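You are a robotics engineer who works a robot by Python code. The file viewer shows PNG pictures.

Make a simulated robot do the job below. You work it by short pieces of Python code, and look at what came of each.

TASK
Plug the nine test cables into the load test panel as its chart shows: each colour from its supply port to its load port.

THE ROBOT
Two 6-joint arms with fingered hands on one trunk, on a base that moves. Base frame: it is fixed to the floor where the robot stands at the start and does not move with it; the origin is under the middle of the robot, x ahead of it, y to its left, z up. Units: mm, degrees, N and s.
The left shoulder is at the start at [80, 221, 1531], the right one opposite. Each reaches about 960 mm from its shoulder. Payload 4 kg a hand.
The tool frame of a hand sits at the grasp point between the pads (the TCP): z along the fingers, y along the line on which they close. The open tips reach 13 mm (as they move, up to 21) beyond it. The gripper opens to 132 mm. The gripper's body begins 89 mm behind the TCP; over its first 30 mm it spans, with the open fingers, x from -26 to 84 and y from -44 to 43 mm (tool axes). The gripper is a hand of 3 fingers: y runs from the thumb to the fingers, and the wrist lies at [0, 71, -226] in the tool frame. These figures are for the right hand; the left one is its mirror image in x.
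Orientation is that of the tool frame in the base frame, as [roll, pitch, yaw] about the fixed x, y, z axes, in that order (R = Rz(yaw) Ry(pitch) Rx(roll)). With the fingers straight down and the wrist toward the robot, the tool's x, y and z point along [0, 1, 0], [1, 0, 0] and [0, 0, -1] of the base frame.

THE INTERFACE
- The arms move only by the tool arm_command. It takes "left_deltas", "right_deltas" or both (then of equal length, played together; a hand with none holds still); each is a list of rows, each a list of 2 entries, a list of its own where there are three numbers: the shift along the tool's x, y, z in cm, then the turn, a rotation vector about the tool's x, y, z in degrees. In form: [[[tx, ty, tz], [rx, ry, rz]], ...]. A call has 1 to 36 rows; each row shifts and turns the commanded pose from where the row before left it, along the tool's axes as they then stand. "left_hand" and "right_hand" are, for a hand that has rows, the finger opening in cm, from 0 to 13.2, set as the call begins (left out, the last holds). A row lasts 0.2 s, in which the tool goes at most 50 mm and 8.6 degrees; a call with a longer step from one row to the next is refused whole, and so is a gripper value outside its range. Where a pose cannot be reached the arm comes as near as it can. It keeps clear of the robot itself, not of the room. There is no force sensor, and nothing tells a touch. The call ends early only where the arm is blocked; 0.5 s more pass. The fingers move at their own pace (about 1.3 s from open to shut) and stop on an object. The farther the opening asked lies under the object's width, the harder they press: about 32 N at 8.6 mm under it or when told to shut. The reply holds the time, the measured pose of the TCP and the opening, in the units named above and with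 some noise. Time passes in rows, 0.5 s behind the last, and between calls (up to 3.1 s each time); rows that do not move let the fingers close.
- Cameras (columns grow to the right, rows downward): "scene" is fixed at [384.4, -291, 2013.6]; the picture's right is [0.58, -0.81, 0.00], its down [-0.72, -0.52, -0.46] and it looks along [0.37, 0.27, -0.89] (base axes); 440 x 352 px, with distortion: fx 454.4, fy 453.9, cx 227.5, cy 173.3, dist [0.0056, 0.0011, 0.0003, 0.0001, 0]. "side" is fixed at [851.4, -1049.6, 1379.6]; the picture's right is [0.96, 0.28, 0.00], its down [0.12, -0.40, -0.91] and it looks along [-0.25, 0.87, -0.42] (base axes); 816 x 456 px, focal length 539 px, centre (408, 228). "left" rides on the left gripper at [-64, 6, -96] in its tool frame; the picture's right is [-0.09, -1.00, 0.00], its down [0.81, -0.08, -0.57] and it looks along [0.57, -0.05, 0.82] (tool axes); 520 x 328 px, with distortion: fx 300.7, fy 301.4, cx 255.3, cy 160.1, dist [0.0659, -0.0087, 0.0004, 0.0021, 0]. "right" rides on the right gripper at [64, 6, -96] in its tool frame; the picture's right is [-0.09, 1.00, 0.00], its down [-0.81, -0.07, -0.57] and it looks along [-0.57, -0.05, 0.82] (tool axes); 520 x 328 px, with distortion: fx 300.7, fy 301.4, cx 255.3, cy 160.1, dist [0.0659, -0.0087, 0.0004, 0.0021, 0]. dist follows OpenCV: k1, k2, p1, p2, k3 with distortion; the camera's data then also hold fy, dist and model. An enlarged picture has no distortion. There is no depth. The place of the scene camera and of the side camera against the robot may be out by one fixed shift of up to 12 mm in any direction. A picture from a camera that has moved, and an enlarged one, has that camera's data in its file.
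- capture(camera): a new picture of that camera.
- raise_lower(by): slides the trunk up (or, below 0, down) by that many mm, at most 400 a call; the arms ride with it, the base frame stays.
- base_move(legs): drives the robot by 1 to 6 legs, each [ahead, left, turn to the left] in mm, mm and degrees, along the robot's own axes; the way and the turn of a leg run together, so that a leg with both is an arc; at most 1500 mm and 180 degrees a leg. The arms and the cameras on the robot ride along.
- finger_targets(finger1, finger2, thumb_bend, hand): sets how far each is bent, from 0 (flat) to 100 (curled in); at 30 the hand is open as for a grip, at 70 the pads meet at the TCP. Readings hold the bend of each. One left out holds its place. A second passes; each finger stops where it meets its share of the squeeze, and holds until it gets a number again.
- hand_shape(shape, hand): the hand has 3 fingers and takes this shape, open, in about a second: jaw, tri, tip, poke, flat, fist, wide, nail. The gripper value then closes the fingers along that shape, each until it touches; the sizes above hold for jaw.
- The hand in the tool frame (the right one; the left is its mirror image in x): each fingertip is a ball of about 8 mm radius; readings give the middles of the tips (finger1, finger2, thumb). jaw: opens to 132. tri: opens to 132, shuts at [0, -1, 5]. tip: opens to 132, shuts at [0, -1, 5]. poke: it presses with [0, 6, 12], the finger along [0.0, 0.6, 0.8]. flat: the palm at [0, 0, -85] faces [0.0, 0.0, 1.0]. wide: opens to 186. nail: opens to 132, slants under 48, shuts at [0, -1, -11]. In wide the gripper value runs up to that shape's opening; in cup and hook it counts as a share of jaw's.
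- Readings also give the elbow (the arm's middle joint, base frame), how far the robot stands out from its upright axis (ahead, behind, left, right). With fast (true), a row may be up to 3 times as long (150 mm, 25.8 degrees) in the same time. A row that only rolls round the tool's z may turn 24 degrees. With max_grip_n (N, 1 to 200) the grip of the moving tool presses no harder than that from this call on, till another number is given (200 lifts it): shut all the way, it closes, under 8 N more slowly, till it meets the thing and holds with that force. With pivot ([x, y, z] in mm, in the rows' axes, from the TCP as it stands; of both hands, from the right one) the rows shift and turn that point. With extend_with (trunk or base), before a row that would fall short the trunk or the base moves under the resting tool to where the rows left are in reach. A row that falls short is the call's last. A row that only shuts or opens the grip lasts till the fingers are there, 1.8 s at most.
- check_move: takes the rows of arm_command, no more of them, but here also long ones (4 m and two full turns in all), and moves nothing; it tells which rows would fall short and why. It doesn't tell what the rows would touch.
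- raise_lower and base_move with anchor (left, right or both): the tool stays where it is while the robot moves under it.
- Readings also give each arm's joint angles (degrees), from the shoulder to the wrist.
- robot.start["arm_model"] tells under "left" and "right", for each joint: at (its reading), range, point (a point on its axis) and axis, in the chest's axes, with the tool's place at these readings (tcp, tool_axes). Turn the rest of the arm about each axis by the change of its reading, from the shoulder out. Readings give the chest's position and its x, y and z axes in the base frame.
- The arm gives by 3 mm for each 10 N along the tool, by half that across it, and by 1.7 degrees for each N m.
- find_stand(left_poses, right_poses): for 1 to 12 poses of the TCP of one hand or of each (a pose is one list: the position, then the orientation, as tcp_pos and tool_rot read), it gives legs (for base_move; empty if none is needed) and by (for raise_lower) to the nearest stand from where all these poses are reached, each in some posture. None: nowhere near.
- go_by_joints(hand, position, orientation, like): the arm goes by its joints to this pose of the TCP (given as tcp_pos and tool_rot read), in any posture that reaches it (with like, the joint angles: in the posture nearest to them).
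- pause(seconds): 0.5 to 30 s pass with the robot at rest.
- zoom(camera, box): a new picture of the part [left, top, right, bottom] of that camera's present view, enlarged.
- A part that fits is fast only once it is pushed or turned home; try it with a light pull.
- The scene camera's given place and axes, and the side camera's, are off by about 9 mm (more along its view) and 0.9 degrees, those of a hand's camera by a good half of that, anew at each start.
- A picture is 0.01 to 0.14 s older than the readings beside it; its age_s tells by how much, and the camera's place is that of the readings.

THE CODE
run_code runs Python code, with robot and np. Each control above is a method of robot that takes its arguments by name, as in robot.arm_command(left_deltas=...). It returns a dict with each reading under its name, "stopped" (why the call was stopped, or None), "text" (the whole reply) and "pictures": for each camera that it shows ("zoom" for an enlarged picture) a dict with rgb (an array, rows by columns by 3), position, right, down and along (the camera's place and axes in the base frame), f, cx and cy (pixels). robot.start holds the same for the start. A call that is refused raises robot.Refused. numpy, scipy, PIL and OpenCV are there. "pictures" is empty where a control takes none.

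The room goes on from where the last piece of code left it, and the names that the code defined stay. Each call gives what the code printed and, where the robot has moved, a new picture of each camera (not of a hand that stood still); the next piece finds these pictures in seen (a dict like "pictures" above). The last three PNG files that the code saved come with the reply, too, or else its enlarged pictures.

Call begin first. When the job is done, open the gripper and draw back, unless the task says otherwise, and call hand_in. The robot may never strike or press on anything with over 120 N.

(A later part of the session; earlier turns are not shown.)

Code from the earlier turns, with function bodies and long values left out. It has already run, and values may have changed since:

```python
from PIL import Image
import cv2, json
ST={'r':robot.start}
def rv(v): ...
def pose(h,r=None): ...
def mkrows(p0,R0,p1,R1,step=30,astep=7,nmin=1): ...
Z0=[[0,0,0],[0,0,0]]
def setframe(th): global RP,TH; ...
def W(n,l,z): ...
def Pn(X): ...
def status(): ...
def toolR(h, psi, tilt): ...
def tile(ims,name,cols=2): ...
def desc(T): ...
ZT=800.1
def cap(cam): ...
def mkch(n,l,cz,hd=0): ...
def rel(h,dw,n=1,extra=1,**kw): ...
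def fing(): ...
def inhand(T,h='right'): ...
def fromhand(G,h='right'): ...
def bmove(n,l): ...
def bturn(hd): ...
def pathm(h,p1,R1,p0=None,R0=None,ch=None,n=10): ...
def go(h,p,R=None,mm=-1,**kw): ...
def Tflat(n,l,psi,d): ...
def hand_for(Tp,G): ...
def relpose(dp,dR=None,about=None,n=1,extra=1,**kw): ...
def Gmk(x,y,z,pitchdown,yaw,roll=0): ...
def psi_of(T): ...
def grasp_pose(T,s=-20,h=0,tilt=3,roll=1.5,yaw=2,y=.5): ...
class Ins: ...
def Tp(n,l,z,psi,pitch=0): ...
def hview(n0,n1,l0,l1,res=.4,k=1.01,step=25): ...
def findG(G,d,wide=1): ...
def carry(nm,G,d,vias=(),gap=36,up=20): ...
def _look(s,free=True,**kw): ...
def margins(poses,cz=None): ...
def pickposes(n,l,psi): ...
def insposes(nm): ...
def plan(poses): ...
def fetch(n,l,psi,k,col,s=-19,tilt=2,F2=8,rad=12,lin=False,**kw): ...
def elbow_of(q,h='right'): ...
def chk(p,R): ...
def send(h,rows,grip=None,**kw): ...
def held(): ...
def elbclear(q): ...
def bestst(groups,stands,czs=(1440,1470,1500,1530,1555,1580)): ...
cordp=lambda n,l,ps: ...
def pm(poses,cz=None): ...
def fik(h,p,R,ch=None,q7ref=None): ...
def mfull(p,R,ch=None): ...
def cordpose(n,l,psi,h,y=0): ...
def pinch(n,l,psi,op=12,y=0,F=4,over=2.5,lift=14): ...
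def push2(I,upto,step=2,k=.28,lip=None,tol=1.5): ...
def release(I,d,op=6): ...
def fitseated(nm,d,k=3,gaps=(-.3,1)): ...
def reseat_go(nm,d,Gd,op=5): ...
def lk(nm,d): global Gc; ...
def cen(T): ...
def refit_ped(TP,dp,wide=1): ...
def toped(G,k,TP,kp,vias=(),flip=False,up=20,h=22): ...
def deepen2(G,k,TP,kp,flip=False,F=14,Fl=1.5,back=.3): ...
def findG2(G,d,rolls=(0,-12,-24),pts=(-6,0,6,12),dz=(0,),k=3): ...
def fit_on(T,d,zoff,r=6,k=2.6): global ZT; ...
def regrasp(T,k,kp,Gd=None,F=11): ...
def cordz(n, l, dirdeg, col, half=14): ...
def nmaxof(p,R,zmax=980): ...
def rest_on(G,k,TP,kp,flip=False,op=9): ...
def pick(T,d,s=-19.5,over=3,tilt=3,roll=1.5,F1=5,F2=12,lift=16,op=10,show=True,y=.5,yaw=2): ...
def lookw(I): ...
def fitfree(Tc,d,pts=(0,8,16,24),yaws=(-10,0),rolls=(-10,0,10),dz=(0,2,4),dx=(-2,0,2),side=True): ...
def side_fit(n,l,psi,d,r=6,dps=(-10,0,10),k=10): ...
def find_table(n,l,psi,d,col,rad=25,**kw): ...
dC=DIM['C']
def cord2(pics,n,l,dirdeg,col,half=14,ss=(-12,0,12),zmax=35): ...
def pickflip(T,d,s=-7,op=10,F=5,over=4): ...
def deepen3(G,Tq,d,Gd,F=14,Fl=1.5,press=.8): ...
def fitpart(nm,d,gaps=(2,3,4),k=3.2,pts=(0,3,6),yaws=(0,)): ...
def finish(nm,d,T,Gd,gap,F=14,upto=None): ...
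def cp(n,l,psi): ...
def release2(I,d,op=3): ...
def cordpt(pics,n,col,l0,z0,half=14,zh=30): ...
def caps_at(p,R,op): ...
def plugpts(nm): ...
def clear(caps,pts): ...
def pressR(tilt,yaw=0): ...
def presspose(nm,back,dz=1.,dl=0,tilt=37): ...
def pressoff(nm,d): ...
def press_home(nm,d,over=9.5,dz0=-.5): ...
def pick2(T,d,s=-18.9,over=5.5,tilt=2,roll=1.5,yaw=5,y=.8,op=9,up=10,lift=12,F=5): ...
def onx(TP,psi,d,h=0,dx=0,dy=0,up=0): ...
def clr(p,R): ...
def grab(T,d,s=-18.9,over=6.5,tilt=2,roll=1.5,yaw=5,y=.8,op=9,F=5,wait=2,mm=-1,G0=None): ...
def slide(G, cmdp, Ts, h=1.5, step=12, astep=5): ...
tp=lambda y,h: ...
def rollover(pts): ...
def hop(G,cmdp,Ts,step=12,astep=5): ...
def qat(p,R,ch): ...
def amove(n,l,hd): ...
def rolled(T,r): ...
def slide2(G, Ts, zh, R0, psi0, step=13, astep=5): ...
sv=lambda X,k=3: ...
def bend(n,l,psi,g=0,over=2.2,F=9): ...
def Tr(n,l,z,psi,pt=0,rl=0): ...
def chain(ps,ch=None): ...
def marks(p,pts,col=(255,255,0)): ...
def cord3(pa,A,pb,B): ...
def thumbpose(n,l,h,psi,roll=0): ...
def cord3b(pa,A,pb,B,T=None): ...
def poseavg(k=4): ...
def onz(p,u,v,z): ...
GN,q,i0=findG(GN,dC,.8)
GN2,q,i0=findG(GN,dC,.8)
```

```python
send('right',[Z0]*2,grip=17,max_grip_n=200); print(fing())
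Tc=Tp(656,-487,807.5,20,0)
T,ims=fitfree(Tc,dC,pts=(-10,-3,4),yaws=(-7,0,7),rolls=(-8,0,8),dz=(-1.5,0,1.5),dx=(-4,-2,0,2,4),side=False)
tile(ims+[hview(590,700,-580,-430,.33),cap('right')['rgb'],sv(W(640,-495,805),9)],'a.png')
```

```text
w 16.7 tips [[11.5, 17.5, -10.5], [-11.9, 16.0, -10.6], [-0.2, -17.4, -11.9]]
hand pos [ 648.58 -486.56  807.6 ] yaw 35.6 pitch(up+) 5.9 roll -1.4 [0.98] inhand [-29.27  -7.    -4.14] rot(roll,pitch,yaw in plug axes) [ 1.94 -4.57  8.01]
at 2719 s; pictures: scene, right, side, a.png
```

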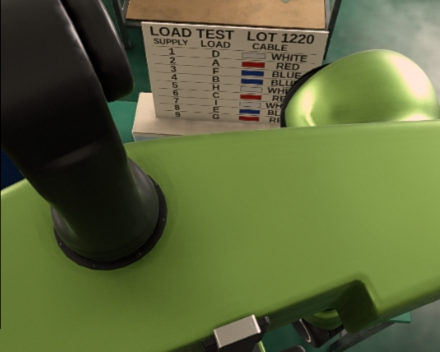

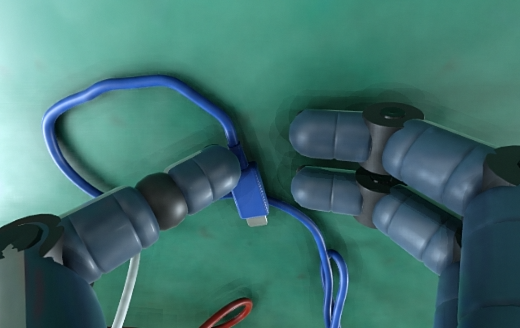

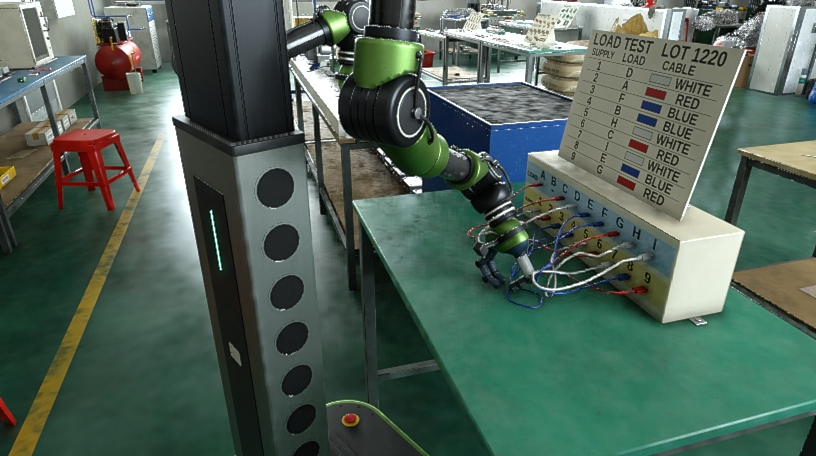

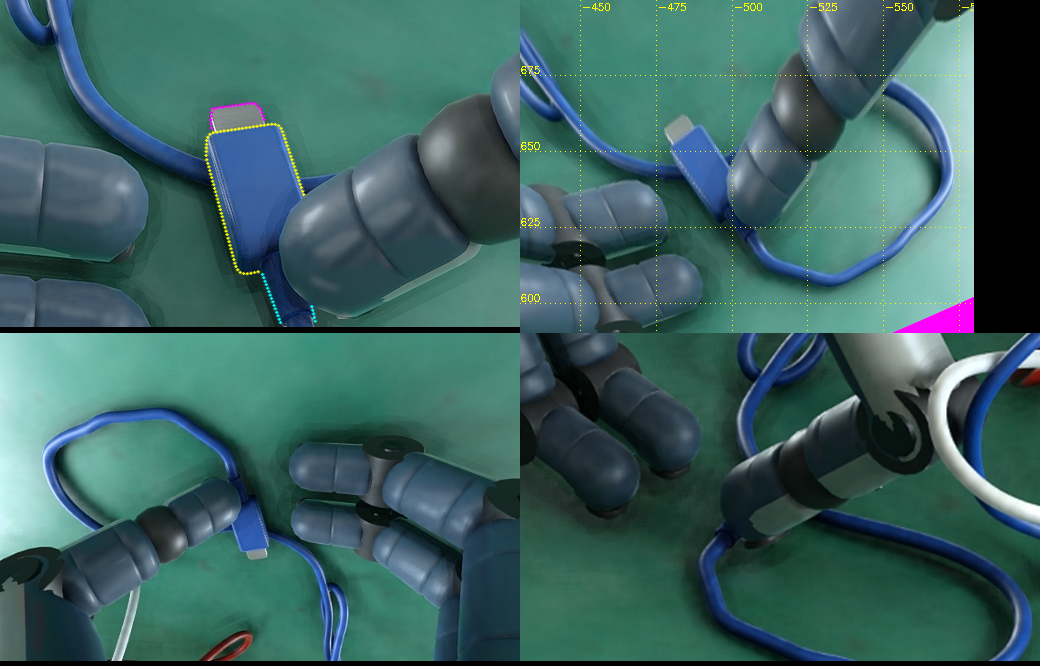

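```python
TP1=T; Tl=Tflat(*Pn(T[0])[:2],psi_of(T),dC)
def tipsin(Tl,p,R):
    return [(Tl[1].T@(p+R@np.array(t)-Tl[0])+[0,0,3.25]).round(1) for t in ST['r']['right_fingertips']]
print('now',tipsin(Tl,*pose('right')))
for s_,y_ in ((-29,4),(-24,2.5),(-19.5,.8)): print(s_,tipsin(Tl,*grasp_pose(Tl,s_,3,2,1.5,5,y_)))
PH=cap('right')
Image.fromarray(cv2.resize(PH['rgb'][100:260,160:360],None,fx=4,fy=4,interpolation=cv2.INTER_CUBIC)).save('a.png')
for uv in [(272,202),(290,209),(305,220),(316,233),(229,196)]:
    X=onz(PH,*uv,ZT+2.1); print(uv,Pn(X).round(1),(Tl[1].T@(X-Tl[0])).round(1))
```

```text
now [array([-36.9,  30.4,  11.5]), array([-14. ,  25.5,  12.3]), array([-30.4,  -5.7,  14.9])]
-29 [array([-42.3,  20.6,  10.6]), array([-18.9,  21.2,  11.6]), array([-27.7, -13.1,  13.4])]
-24 [array([-37.3,  19.1,  10.6]), array([-13.9,  19.7,  11.6]), array([-22.7, -14.6,  13.4])]
-19.5 [array([-32.8,  17.4,  10.6]), array([-9.4, 18. , 11.6]), array([-18.2, -16.3,  13.4])]
(272, 202) [ 644.3 -480.6  802.2] [ 0.   7.3 -1.1]
(290, 209) [ 644.9 -471.7  802.2] [ 5.6 14.2 -1.1]
(305, 220) [ 648.3 -462.6  802.2] [13.7 19.6 -1.1]
(316, 233) [ 653.9 -454.1  802.2] [23.2 23.3 -1.1]
(229, 196) [ 648.9 -498.9  802.2] [ -6.9 -10.2  -1.1]
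at 2719 s; pictures: a.png
```

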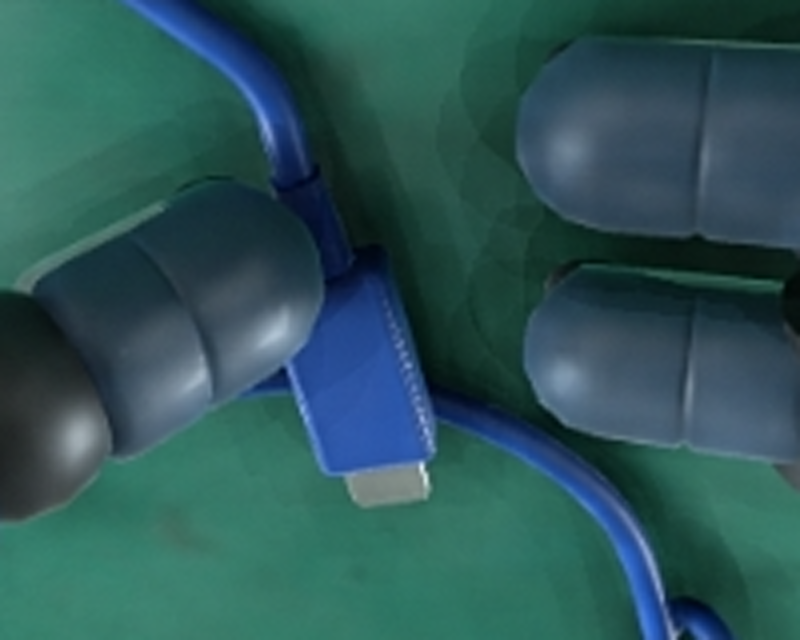

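```python
p0,R0=pose('right'); th=p0+R0@np.array([-.2,-17.4,-11.9]); fw=Tl[1][:,0]; lf=Tl[1][:,1]
R1=toolR('right',psi_of(Tl)+1,2)@rv([1.5,0,0]); th1=th+fw*7+[0,0,-1]
go('right',th1-R1@np.array([-.2,-17.4,-11.9]),R1,step=2,astep=2.5); send('right',[Z0])
T,ims=fitfree((TP1[0]+fw*3,TP1[1]),dC,pts=(-6,0,4),yaws=(-7,0,7),rolls=(-8,0,8),dz=(-1.5,0,1.5),dx=(-4,-2,0,2,4),side=False)
Tl2=Tflat(*Pn(T[0])[:2],psi_of(T),dC); print('now',tipsin(Tl2,*pose('right')))
tile(ims+[hview(600,690,-540,-440,.25),cap('right')['rgb'],sv(W(640,-495,805),9)],'a.png')
```

```text
hand pos [ 652.59 -480.98  807.46] yaw 38.5 pitch(up+) 7.7 roll 3.2 [0.99] inhand [-30.13  -8.98  -6.23] rot(roll,pitch,yaw in plug axes) [ 5.01 -5.99  2.17]
now [array([-40.7,  28.1,   9.7]), array([-17. ,  27.1,  10.5]), array([-30.4,  -7.2,  12.4])]
at 2721 s; pictures: scene, right, side, a.png
```

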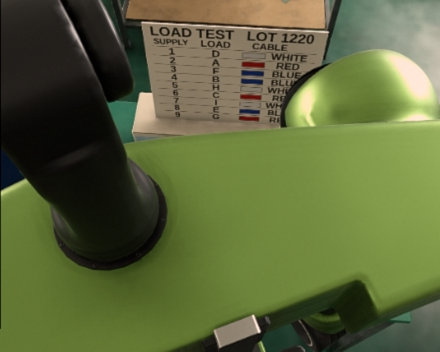

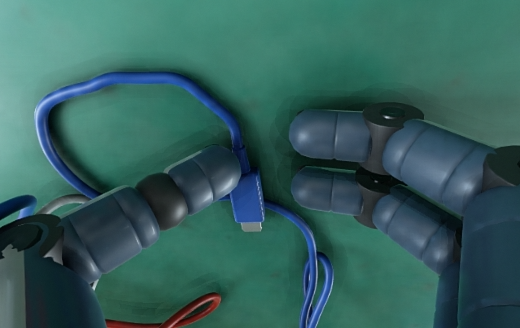

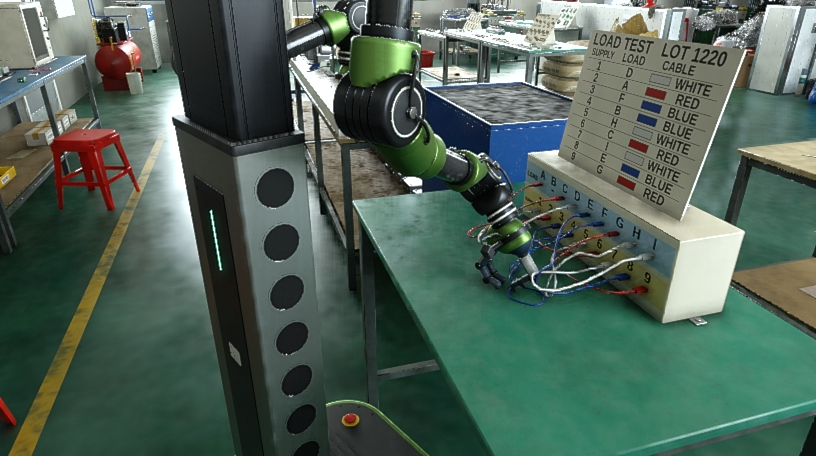

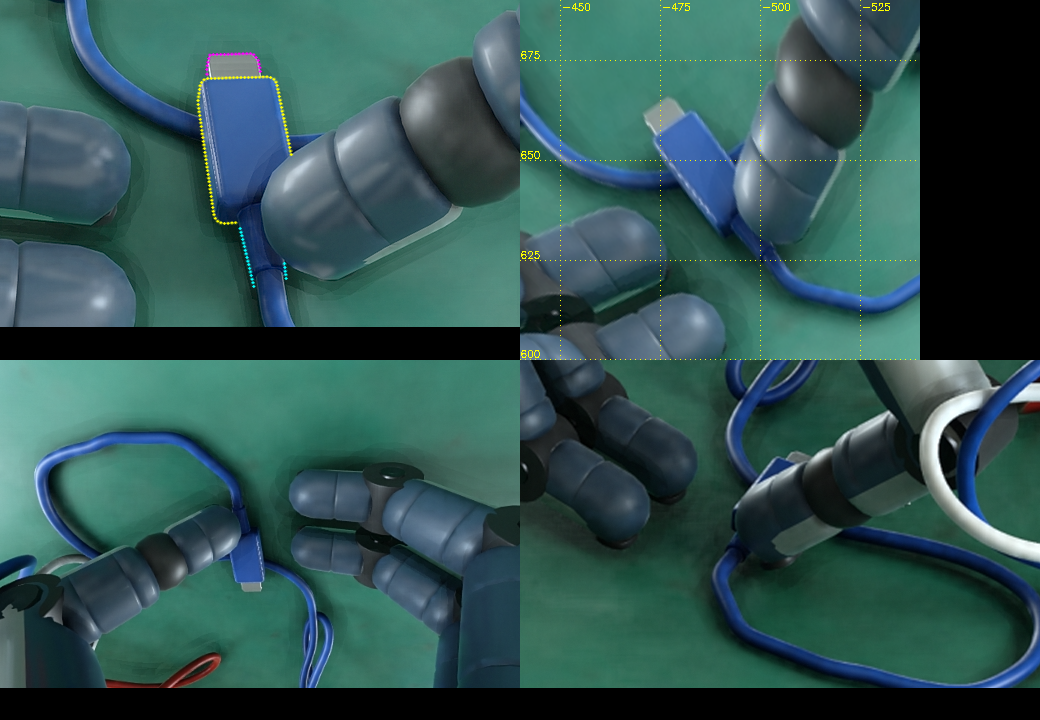

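```python
TP2=T; fw=Tl2[1][:,0]; lf=Tl2[1][:,1]; up=np.array([0,0,1.])
p0,R0=pose('right')
send('right',mkrows(p0,R0,p0-lf*2.4+fw*1,R0,nmin=2)+[Z0],grip=12.5,max_grip_n=200); print(tipsin(Tl2,*pose('right')))
relpose(-lf*4.5+fw*2,n=4)
T,ims=fitfree(TP2,dC,pts=(-6,0,4),yaws=(-4,3,10),rolls=(-8,0,8),dz=(-1.5,0,1.5),dx=(-6,-4,-2,0,2),side=False)
Tl3=Tflat(*Pn(T[0])[:2],psi_of(T),dC); print('now',tipsin(Tl3,*pose('right')))
tile(ims+[hview(600,690,-540,-440,.25)],'a.png')
```

```text
[array([-41.5,  23.4,  11.4]), array([-16.7,  22.4,  12.1]), array([-30.3,  -7.3,  13.5])]
hand pos [ 645.57 -484.77  806.76] yaw 38.9 pitch(up+) 9.5 roll -2.4 [0.54] inhand [-19.02  -0.59  -5.08] rot(roll,pitch,yaw in plug axes) [-0.59 -7.91  2.2 ]
now [array([-30.7,  16.2,  11. ]), array([-5.9, 15. , 11.7]), array([-19.4, -13.5,  13.4])]
at 2723 s; pictures: scene, right, side, a.png
```

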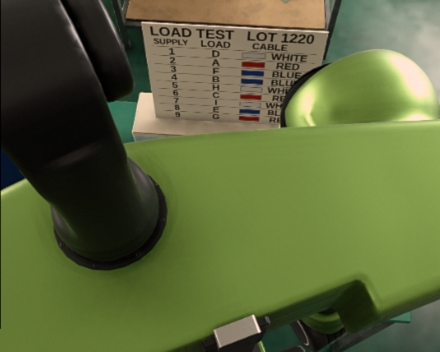

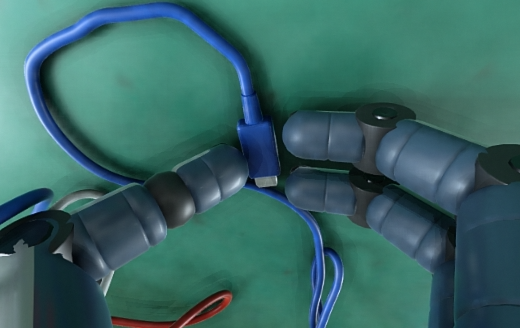

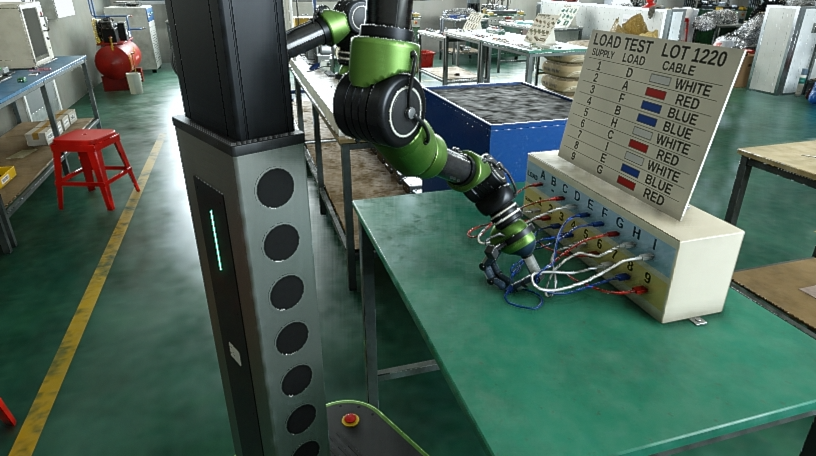

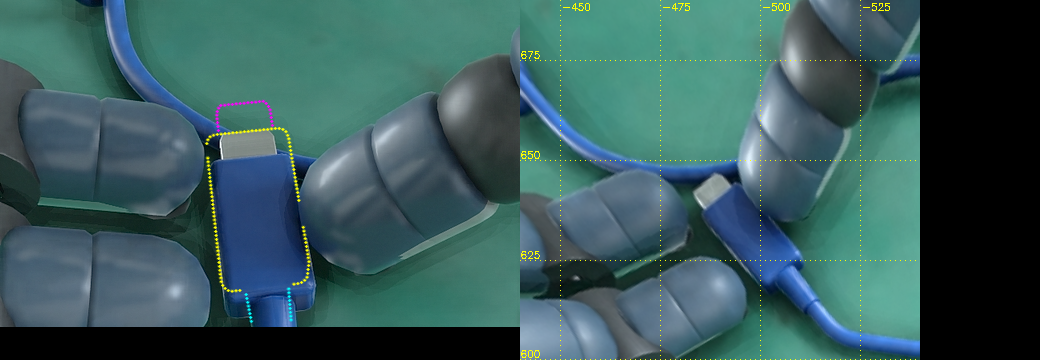

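```python
send('right',[Z0],grip=20); rel('right',[0,0,30],n=4)
go('right',W(575,-520,870),toolR('right',70,2),step=14,astep=7.5,grip=45); send('right',[Z0]*2)
tile([hview(550,700,-600,-430,.33),sv(W(620,-510,803),5)],'a.png')
for ps_ in (90,100,110,120): print(ps_,qat(*cordpose(600,-540,ps_,0,1.5),None))
```

```text
90 (array([  20.,  -30.,    0.,   88.,   -6.,  -19., -171.]), -13)
100 (array([ 26., -29.,   0.,  88.,  23., -21., 150.]), -22)
110 (array([ 31., -29.,   0.,  88.,  39., -29., 123.]), -30)
120 (array([ 35., -28.,   0.,  88.,  46., -38., 107.]), -34)
at 2728 s; pictures: scene, right, side, a.png
```

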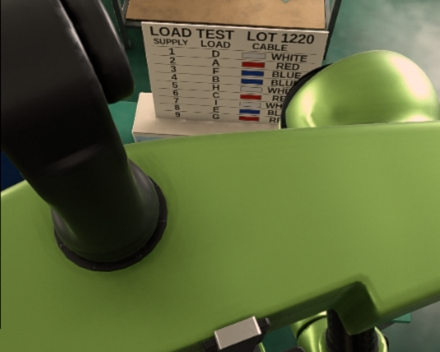

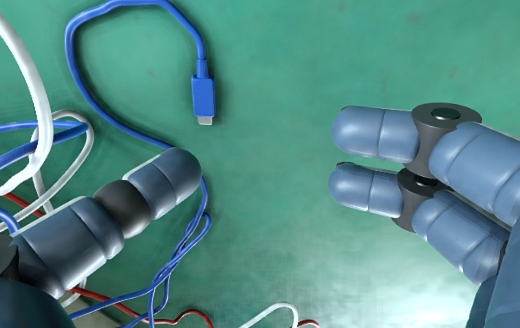

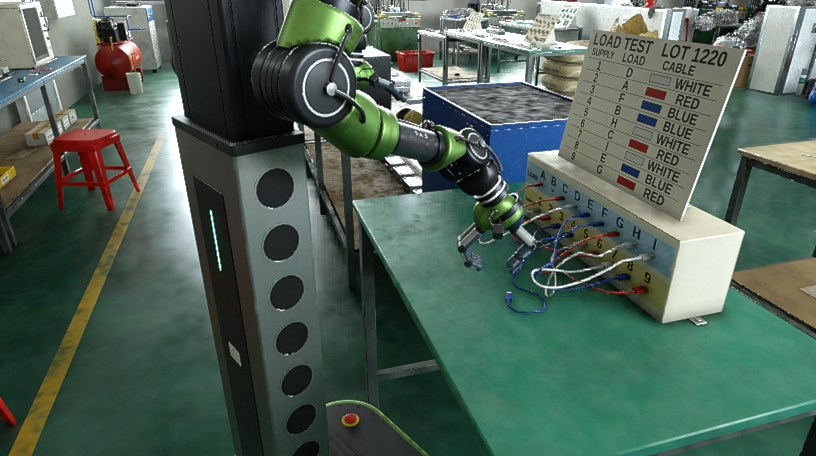

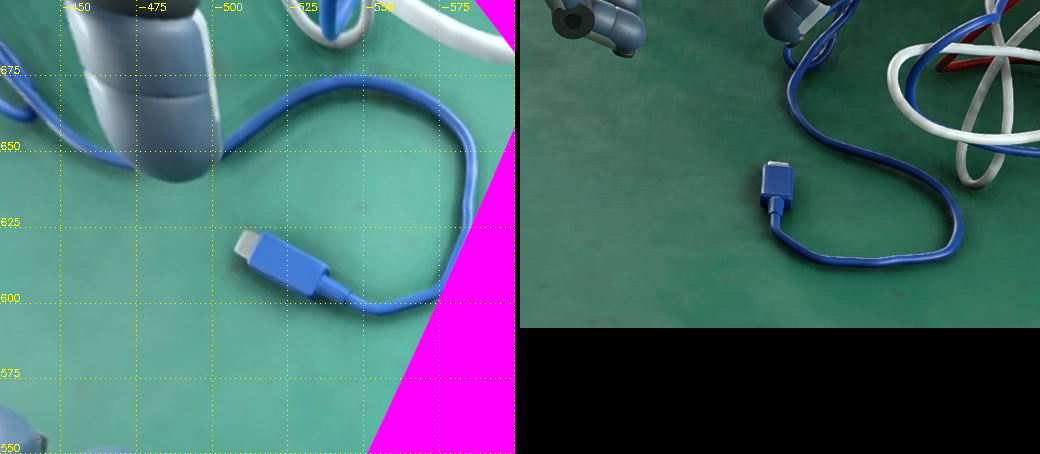

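```python
def grab2(T,s=-19.6,yaw=5,roll=1.5,tilt=2,y=.8,op=8,down=10.0,F=5):
    T=(T[0],RP@rv([0,0,psi_of(T)]))
    go('right',*grasp_pose(T,s,16,tilt,roll,yaw,y),grip=dC['W']+op,step=15,astep=7,max_grip_n=200); send('right',[Z0])
    T,q,i0=fit_on(T,dC,0,r=3)
    if q<.6: raise RuntimeError('poor fit')
    T=(T[0],RP@rv([0,0,psi_of(T)])); go('right',*grasp_pose(T,s,5,tilt,roll,yaw,y),step=8); send('right',[Z0])
    T,q,i0=fit_on(T,dC,0,r=3); Gh,q,i0=findG(inhand(T),dC,.5); p0,R0=pose('right')
    T=fromhand(Gh); p,R=grasp_pose((T[0],RP@rv([0,0,psi_of(T)])),s,5,tilt,roll,yaw,y); p[2]=p0[2]-(Gh[0][2]-.66+down+.3)
    go('right',p,R,step=4); send('right',[Z0]); print('down',pose('right')[0][2],fing())
    send('right',[Z0],grip=0,max_grip_n=F); send('right',[Z0]*2)
    G,q,i2=findG(Gmk(s+.5,-2.4,-5.8,1.8,-7,1.5),dC,.8)
    return G,q,(p,R),[i0,i2]
TB,q,i0=fit_on(Tflat(618,-514,65,dC),dC,0,r=5)
print(qat(*grasp_pose(TB,-19.6,0,2,1.5,5,.8),None))
G,q,cmdp,ims=grab2(TB)
tile(ims,'a.png')
```

```text
on ped pos [ 617.29 -514.92  803.42] yaw 61.8 pitch(up+) 0.1 roll 0.1 [0.99] inhand [-16.38 -37.34  69.09] rot(roll,pitch,yaw in plug axes) [ 0.03  1.99 -8.58]
(array([   5.,  -28.,    0.,   87.,  -48.,  -35., -103.]), 15)
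on ped pos [ 617.68 -515.36  803.27] yaw 61.9 pitch(up+) -0.3 roll 0.0 [0.96] inhand [-19.11  -3.09   9.66] rot(roll,pitch,yaw in plug axes) [ 1.55  2.52 -5.1 ]
on ped pos [ 616.9  -515.58  803.22] yaw 62.0 pitch(up+) -0.2 roll -0.0 [0.88] inhand [-19.2  -1.8   0.4] rot(roll,pitch,yaw in plug axes) [ 1.34  1.98 -4.6 ]
inhand [-19.7   -1.83   1.  ] rot(roll,pitch,yaw in plug axes) [ 1.12  1.64 -4.55] [0.95] w 20.0 tips [[11.7, 18.1, -11.1], [-12.5, 17.5, -11.2], [0.1, -19.4, -10.3]]
down 798.0 w 21.4 tips [[11.7, 18.1, -11.1], [-12.5, 17.5, -11.2], [-0.1, -19.2, -12.8]]
inhand [-18.66  -3.36  -5.29] rot(roll,pitch,yaw in plug axes) [ 1.11  2.42 -7.5 ] [0.96] w 8.2 tips [[11.8, 9.8, -12.1], [-11.4, 10.0, -11.4], [0.4, -13.1, -13.0]]
at 2734 s; pictures: scene, right, side, a.png
```

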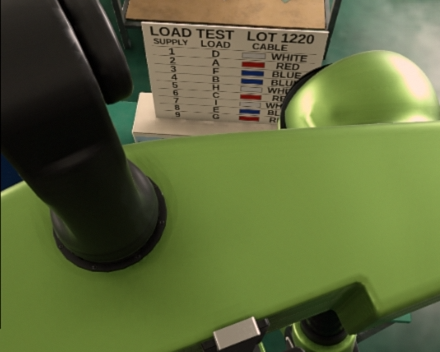

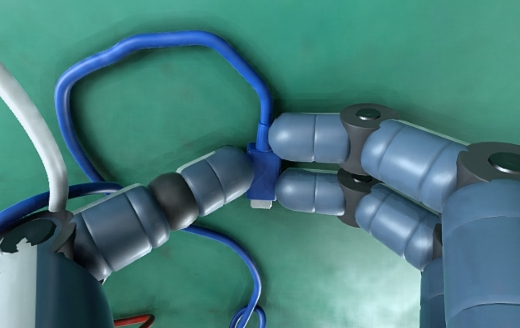

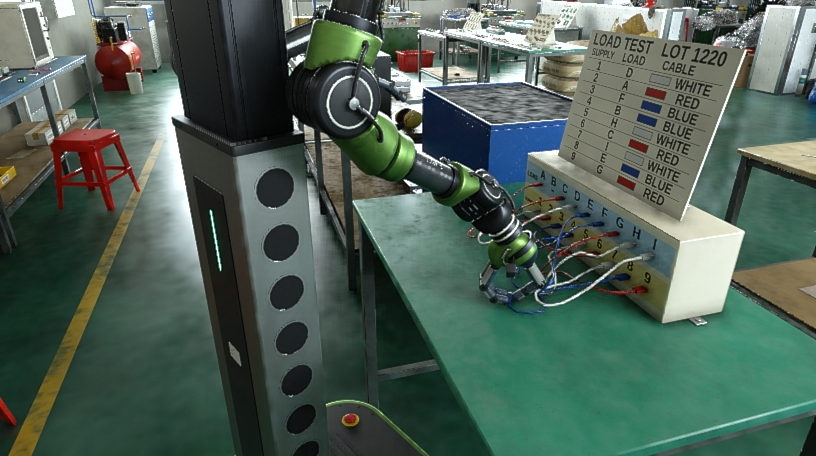

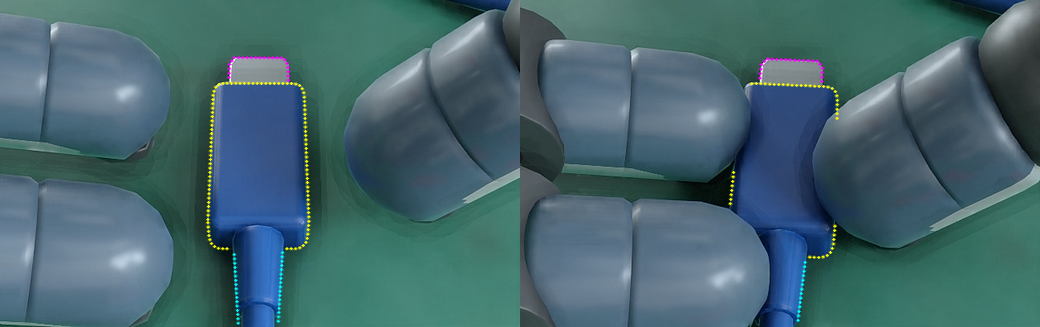

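```python
send('right',[Z0]*2,grip=dC['W']+7,max_grip_n=200)
rel('right',[0,0,-1.4],n=1); cmdp=(cmdp[0]+[0,0,-1.4],cmdp[1]); print(pose('right')[0][2],fing())
G1,q,i1=findG(G,dC,1.2)
send('right',[Z0],grip=0,max_grip_n=5); send('right',[Z0]*2)
G,q,i2=findG(Gmk(G1[0][0],-2.6,-5.9,1.8,-7,1.5),dC,.8)
tile([i1,i2],'a.png')
```

```text
796.0 w 16.3 tips [[12.4, 14.1, -12.7], [-12.0, 14.2, -12.2], [0.0, -14.3, -14.1]]
inhand [-18.09  -0.56  -6.39] rot(roll,pitch,yaw in plug axes) [ 0.75  2.06 -3.98] [0.86] w 16.3 tips [[12.4, 14.1, -12.7], [-12.0, 14.2, -12.2], [0.0, -14.3, -14.1]]
inhand [-17.86  -0.48  -6.77] rot(roll,pitch,yaw in plug axes) [ 1.14  2.28 -5.13] [0.89] w 15.5 tips [[12.4, 14.1, -12.7], [-12.0, 13.7, -12.1], [0.3, -13.5, -14.8]]
at 2738 s; pictures: scene, right, side, a.png
```

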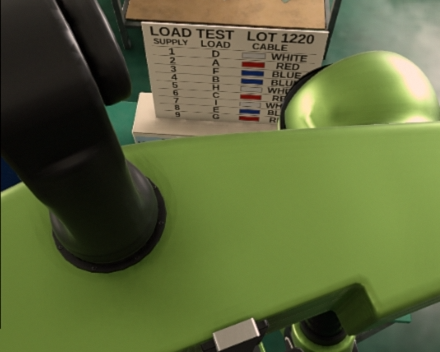

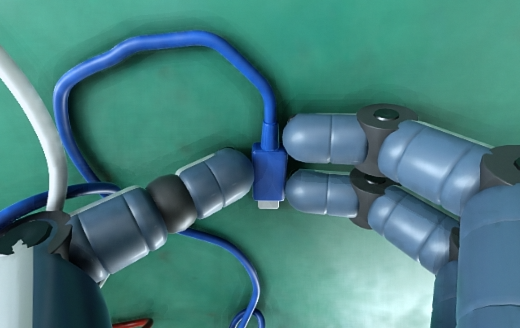

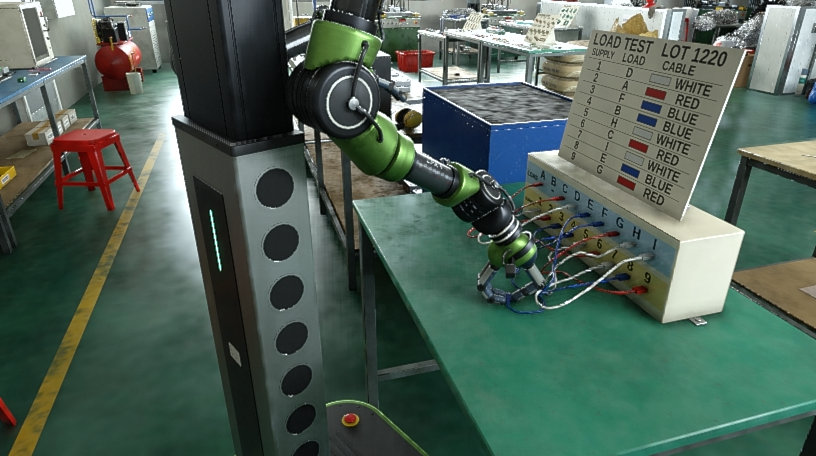

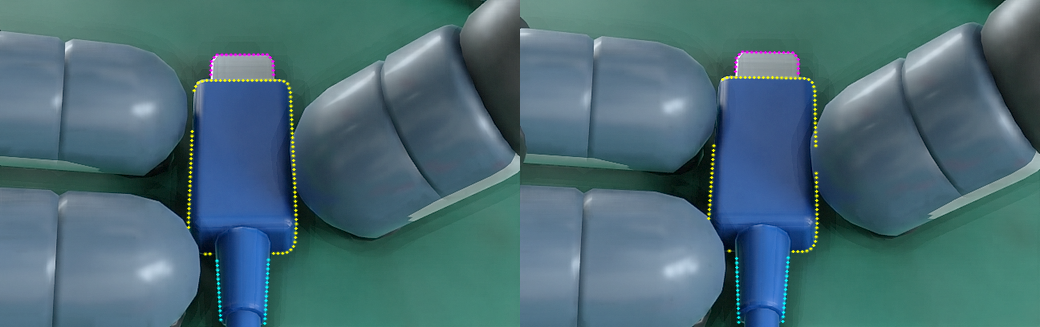

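```python
rel('right',[0,0,1.0],n=1,extra=0); cmdp=(cmdp[0]+[0,0,1.0],cmdp[1])
send('right',[Z0]*3,grip=0,max_grip_n=7); print(pose('right')[0][2],fing())
G,q,i2=findG(G,dC,1.0)
tile([i2],'a.png')
```

```text
795.8 w 13.4 tips [[12.4, 13.8, -13.2], [-12.2, 13.3, -13.1], [-0.3, -11.9, -14.8]]
inhand [-17.87  -1.5   -6.69] rot(roll,pitch,yaw in plug axes) [ 1.    2.33 -8.44] [0.96] w 13.4 tips [[12.4, 13.8, -13.2], [-12.2, 13.3, -13.1], [-0.3, -11.9, -14.8]]
at 2739 s; pictures: scene, side, a.png
```

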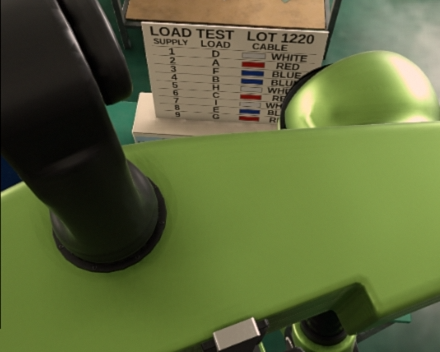

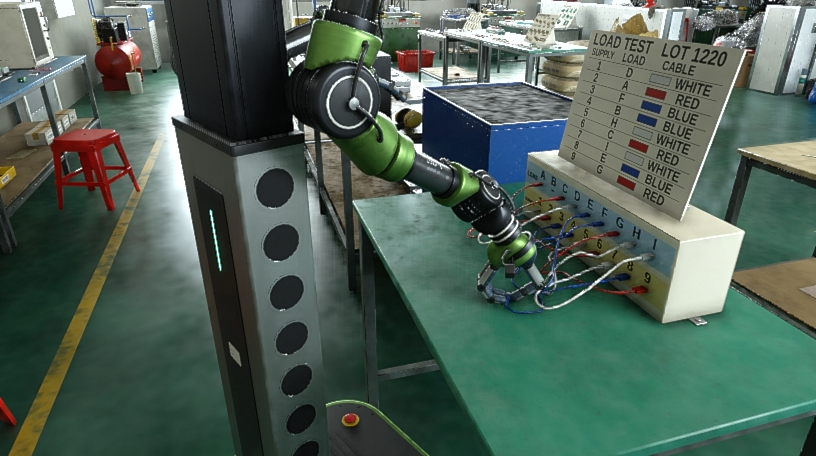

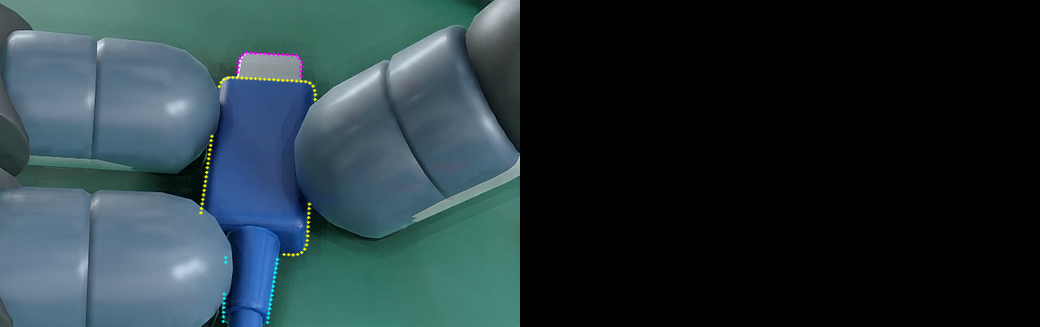

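```python
send('right',[Z0],grip=0,max_grip_n=5)
p0,R0=pose('right')
send('right',mkrows(p0,R0,p0+[0,0,p0[2]-cmdp[0][2]+7.5],R0,step=8)+[Z0]); print(Pn(pose('right')[0]),fing())
G2,q,i2=findG(G,dC,1.2); print(desc(fromhand(G2)))
tile([i2,cap('right')['rgb']],'a.png')
```

```text
[ 608.15 -531.05  804.3 ] w 0.2 tips [[11.4, 7.7, -11.0], [-12.4, 8.6, -11.1], [0.2, -8.5, -12.2]]
inhand [-18.55  -0.17  -3.4 ] rot(roll,pitch,yaw in plug axes) [-5.35 -3.79 -3.88] [0.31] w 0.2 tips [[11.4, 7.7, -11.0], [-12.4, 8.6, -11.1], [0.2, -8.5, -12.2]]
pos [ 615.45 -514.17  808.47] yaw 63.3 pitch(up+) 6.4 roll -6.5
at 2741 s; pictures: scene, right, side, a.png
```

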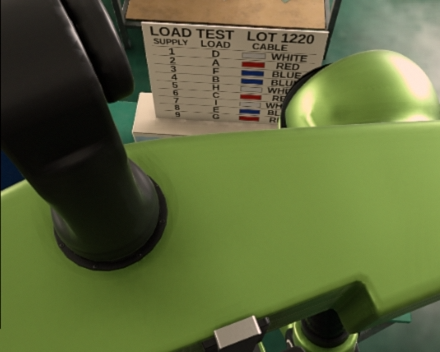

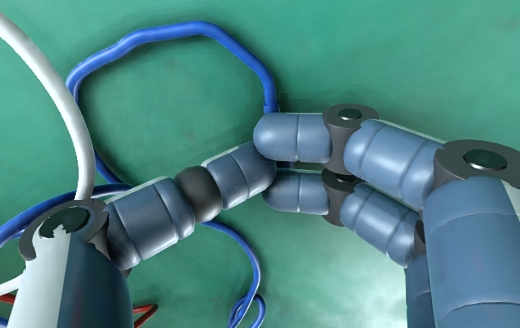

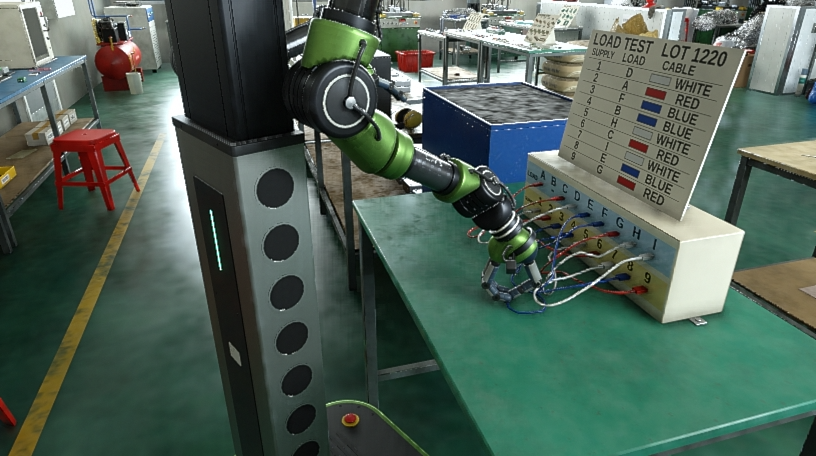

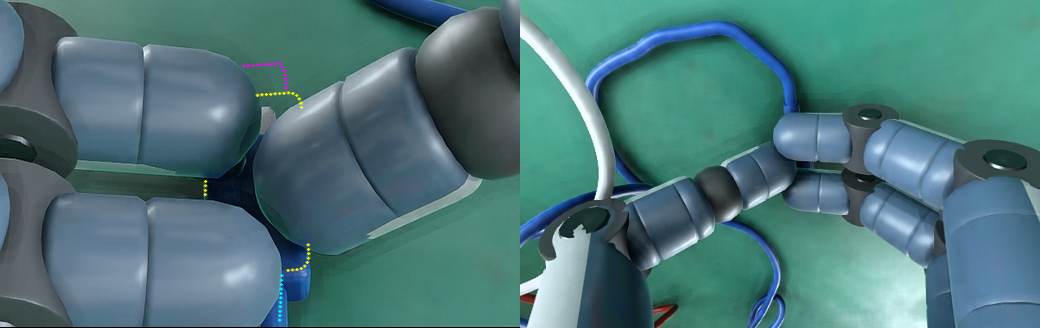

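```python
send('right',[Z0],grip=20,max_grip_n=200)
go('right',pose('right')[0]+W(-12,6,20),step=8)
go('right',W(570,-515,870),toolR('right',65,2),step=14,astep=7.5,grip=45); send('right',[Z0]*2)
tile([hview(550,700,-610,-430,.33),sv(W(640,-520,803),4)],'a.png')
for st in ((245,-383,23.5),(245,-424,12.9),(245,-470,12),(245,-470,0),(245,-500,5),(260,-500,0),(245,-450,-5),(245,-424,0)):
    ch=mkch(st[0],st[1],1578,st[2])
    print(st,[qat(*cordpose(*a,0,1.5),ch)[1] for a in ((620,-580,170),(620,-580,150),(600,-540,60),(620,-500,20),(620,-500,-10))],[qat(W(600,-500,860),toolR('right',a,2)@rv([-8,0,0]),ch)[1] for a in (-30,-60,-90,-130)])
```

```text
(245, -383, 23.5) [-9, -21, 17, 27, 23] [14, 7, 7, 8]
(245, -424, 12.9) [12, 7, 29, 23, 16] [10, 5, 8, 20]
(245, -470, 12) [19, 19, 27, 12, 8] [8, 5, 9, 23]
(245, -470, 0) [23, 25, 24, -6, 0] [7, 6, 9, 14]
(245, -500, 5) [24, 26, 24, -6, 1] [7, 6, 10, 15]
(260, -500, 0) [24, 25, 23, -12, -4] [2, 2, 5, 11]
(245, -450, -5) [22, 23, 23, -8, -1] [4, 4, 6, 11]
(245, -424, 0) [23, 23, 26, 5, 3] [10, 5, 8, 20]
at 2745 s; pictures: scene, right, side, a.png
```

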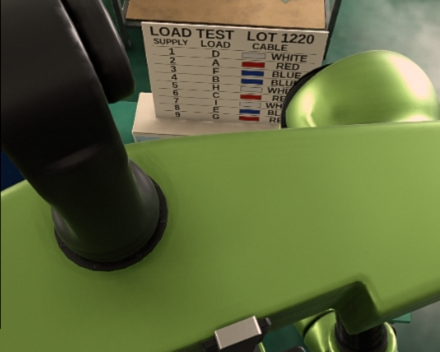

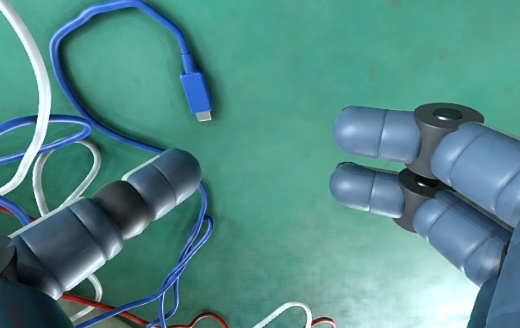

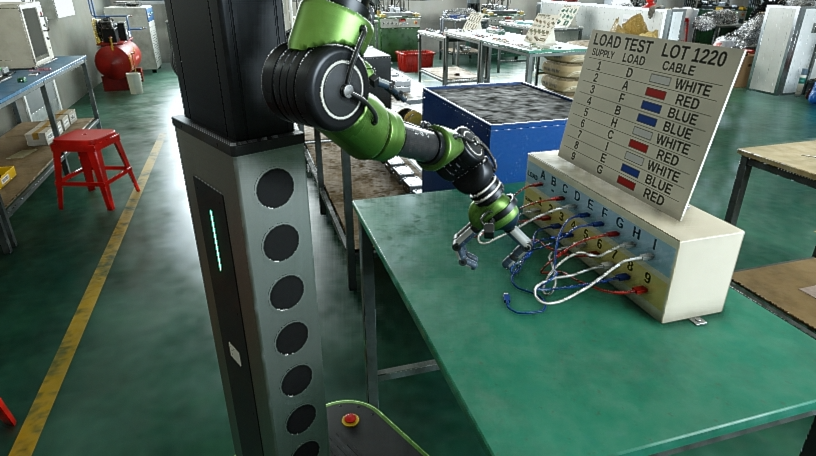

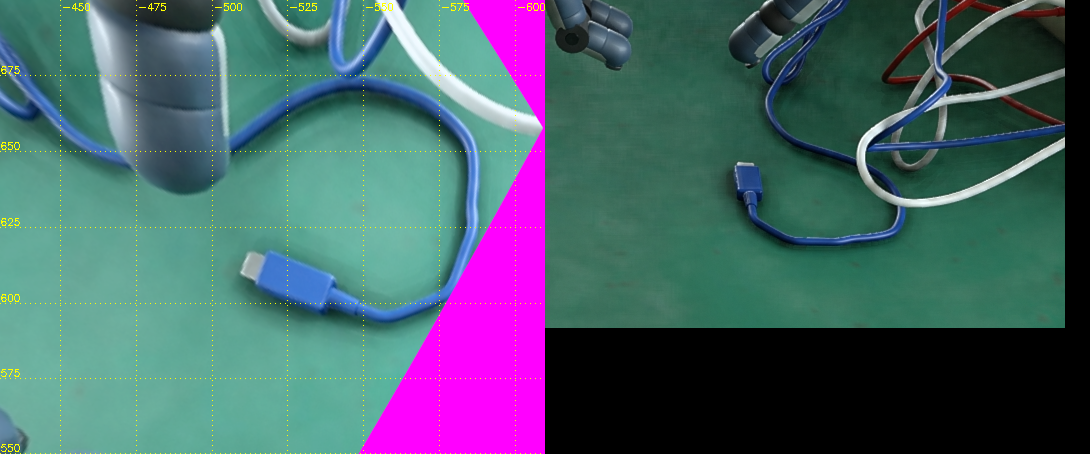

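```python
ps_=[(W(560,-450,865),toolR('right',20,2)),(W(560,-430,865),toolR('right',-50,2)@rv([-9,0,0])),(W(560,-420,870),toolR('right',-110,2)@rv([-8,0,0])),(W(550,-400,875),toolR('right',-150,2))]
print(chain(ps_))
send('right',[Z0],grip=16)
for p,R in ps_: go('right',p,R,step=22,astep=7.5)
send('right',[Z0])
bturn(11); bmove(245,-428); status()
p,R=cordpose(600,-575,170,60,1.5); print(qat(p,R,None),pathm('right',p,R)[0])
```

```text
[18, 6, 7, 17]
base [ 249.9 -381.2   11.3]
base [ 240.85 -431.04   11.7 ]
left [ 523.5  -165.17 1071.4 ] [147.6, -0.1, 128.8] w 131.8 q [-4.9, -29.1, 0.0, 136.9, -0.2, -115.4, -0.2]
right [ 535.11 -508.92  874.5 ] [-179.9, 2.1, 49.7] w 16.3 q [-3.1, -23.8, 0.0, 99.9, 40.5, -82.7, 80.1]
base [433.5, -236.4, 43.9] chest [432.5, -231.0, 1577.5] t 2758.7
(array([ 17., -19.,   0.,  94.,  42., -76.,  84.]), 6) 5.544408468078831
at 2759 s; pictures: scene, right, left, side
```

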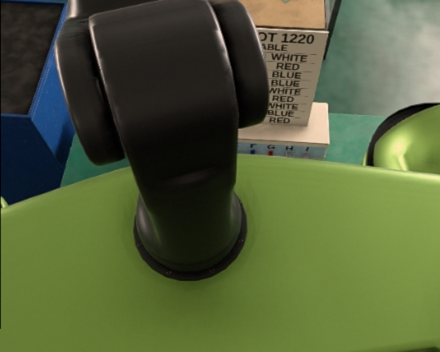

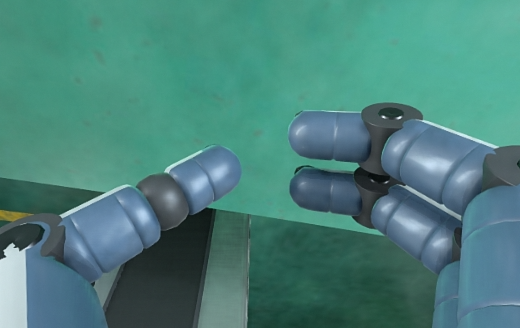

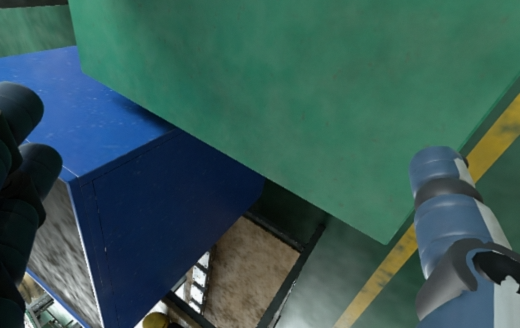

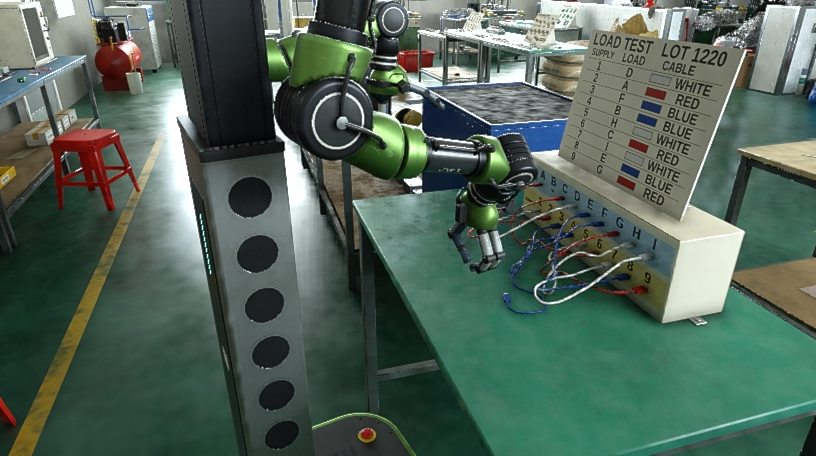

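```python
go('right',*cordpose(612,-578,172,55,1.5),step=15,astep=7); send('right',[Z0])
go('right',*cordpose(622,-582,172,22,1.5),step=8,grip=14,max_grip_n=200); send('right',[Z0])
tile([hview(570,670,-640,-500,.28),cap('right')['rgb'],sv(W(640,-570,815),5)],'a.png')
```

```text
at 2763 s; pictures: scene, right, side, a.png
```

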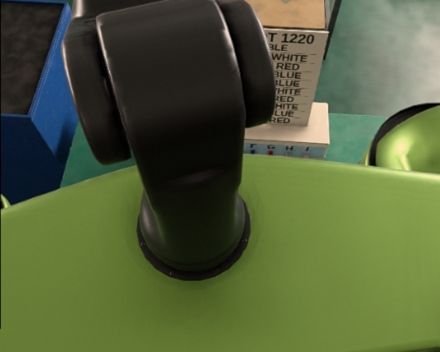

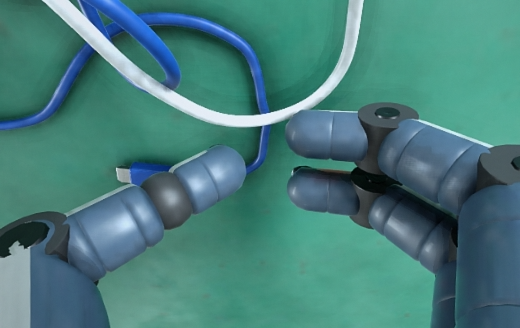

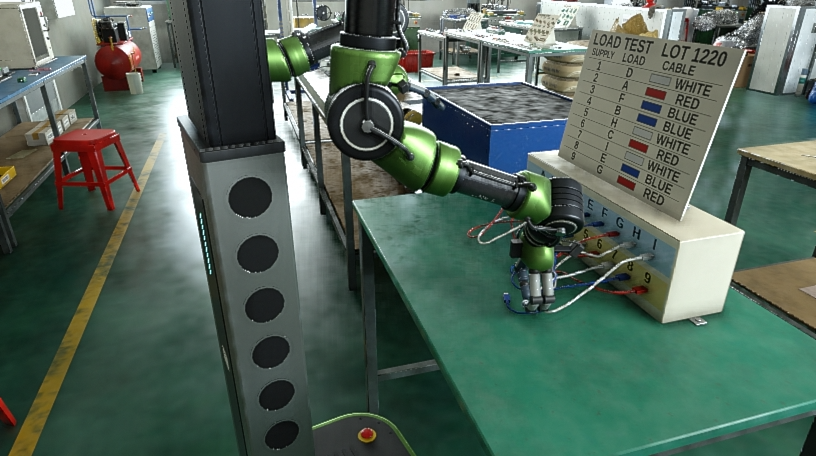

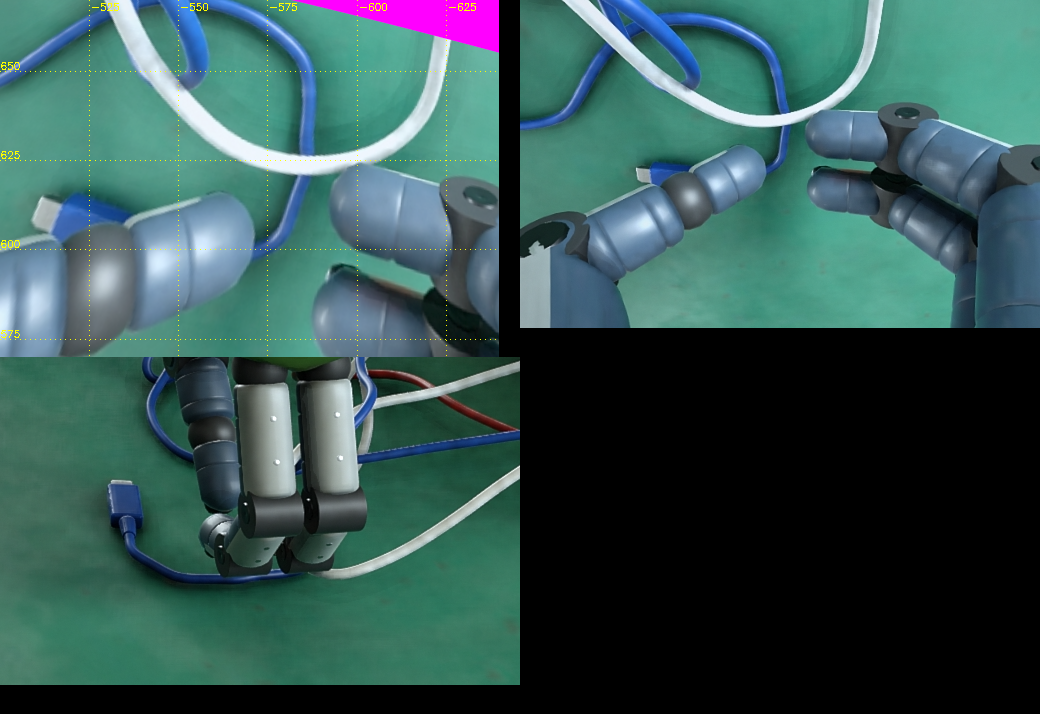

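```python
go('right',*cordpose(610,-579,160,26,1.5),step=6); send('right',[Z0])
go('right',*cordpose(611,-580,160,8,1.5),step=6); send('right',[Z0])
tile([hview(570,670,-640,-500,.28),cap('right')['rgb'],sv(W(630,-580,810),6)],'a.png'); print(Pn(pose('right')[0]))
```

```text
[ 611.15 -581.27  807.  ]
at 2766 s; pictures: scene, right, side, a.png
```

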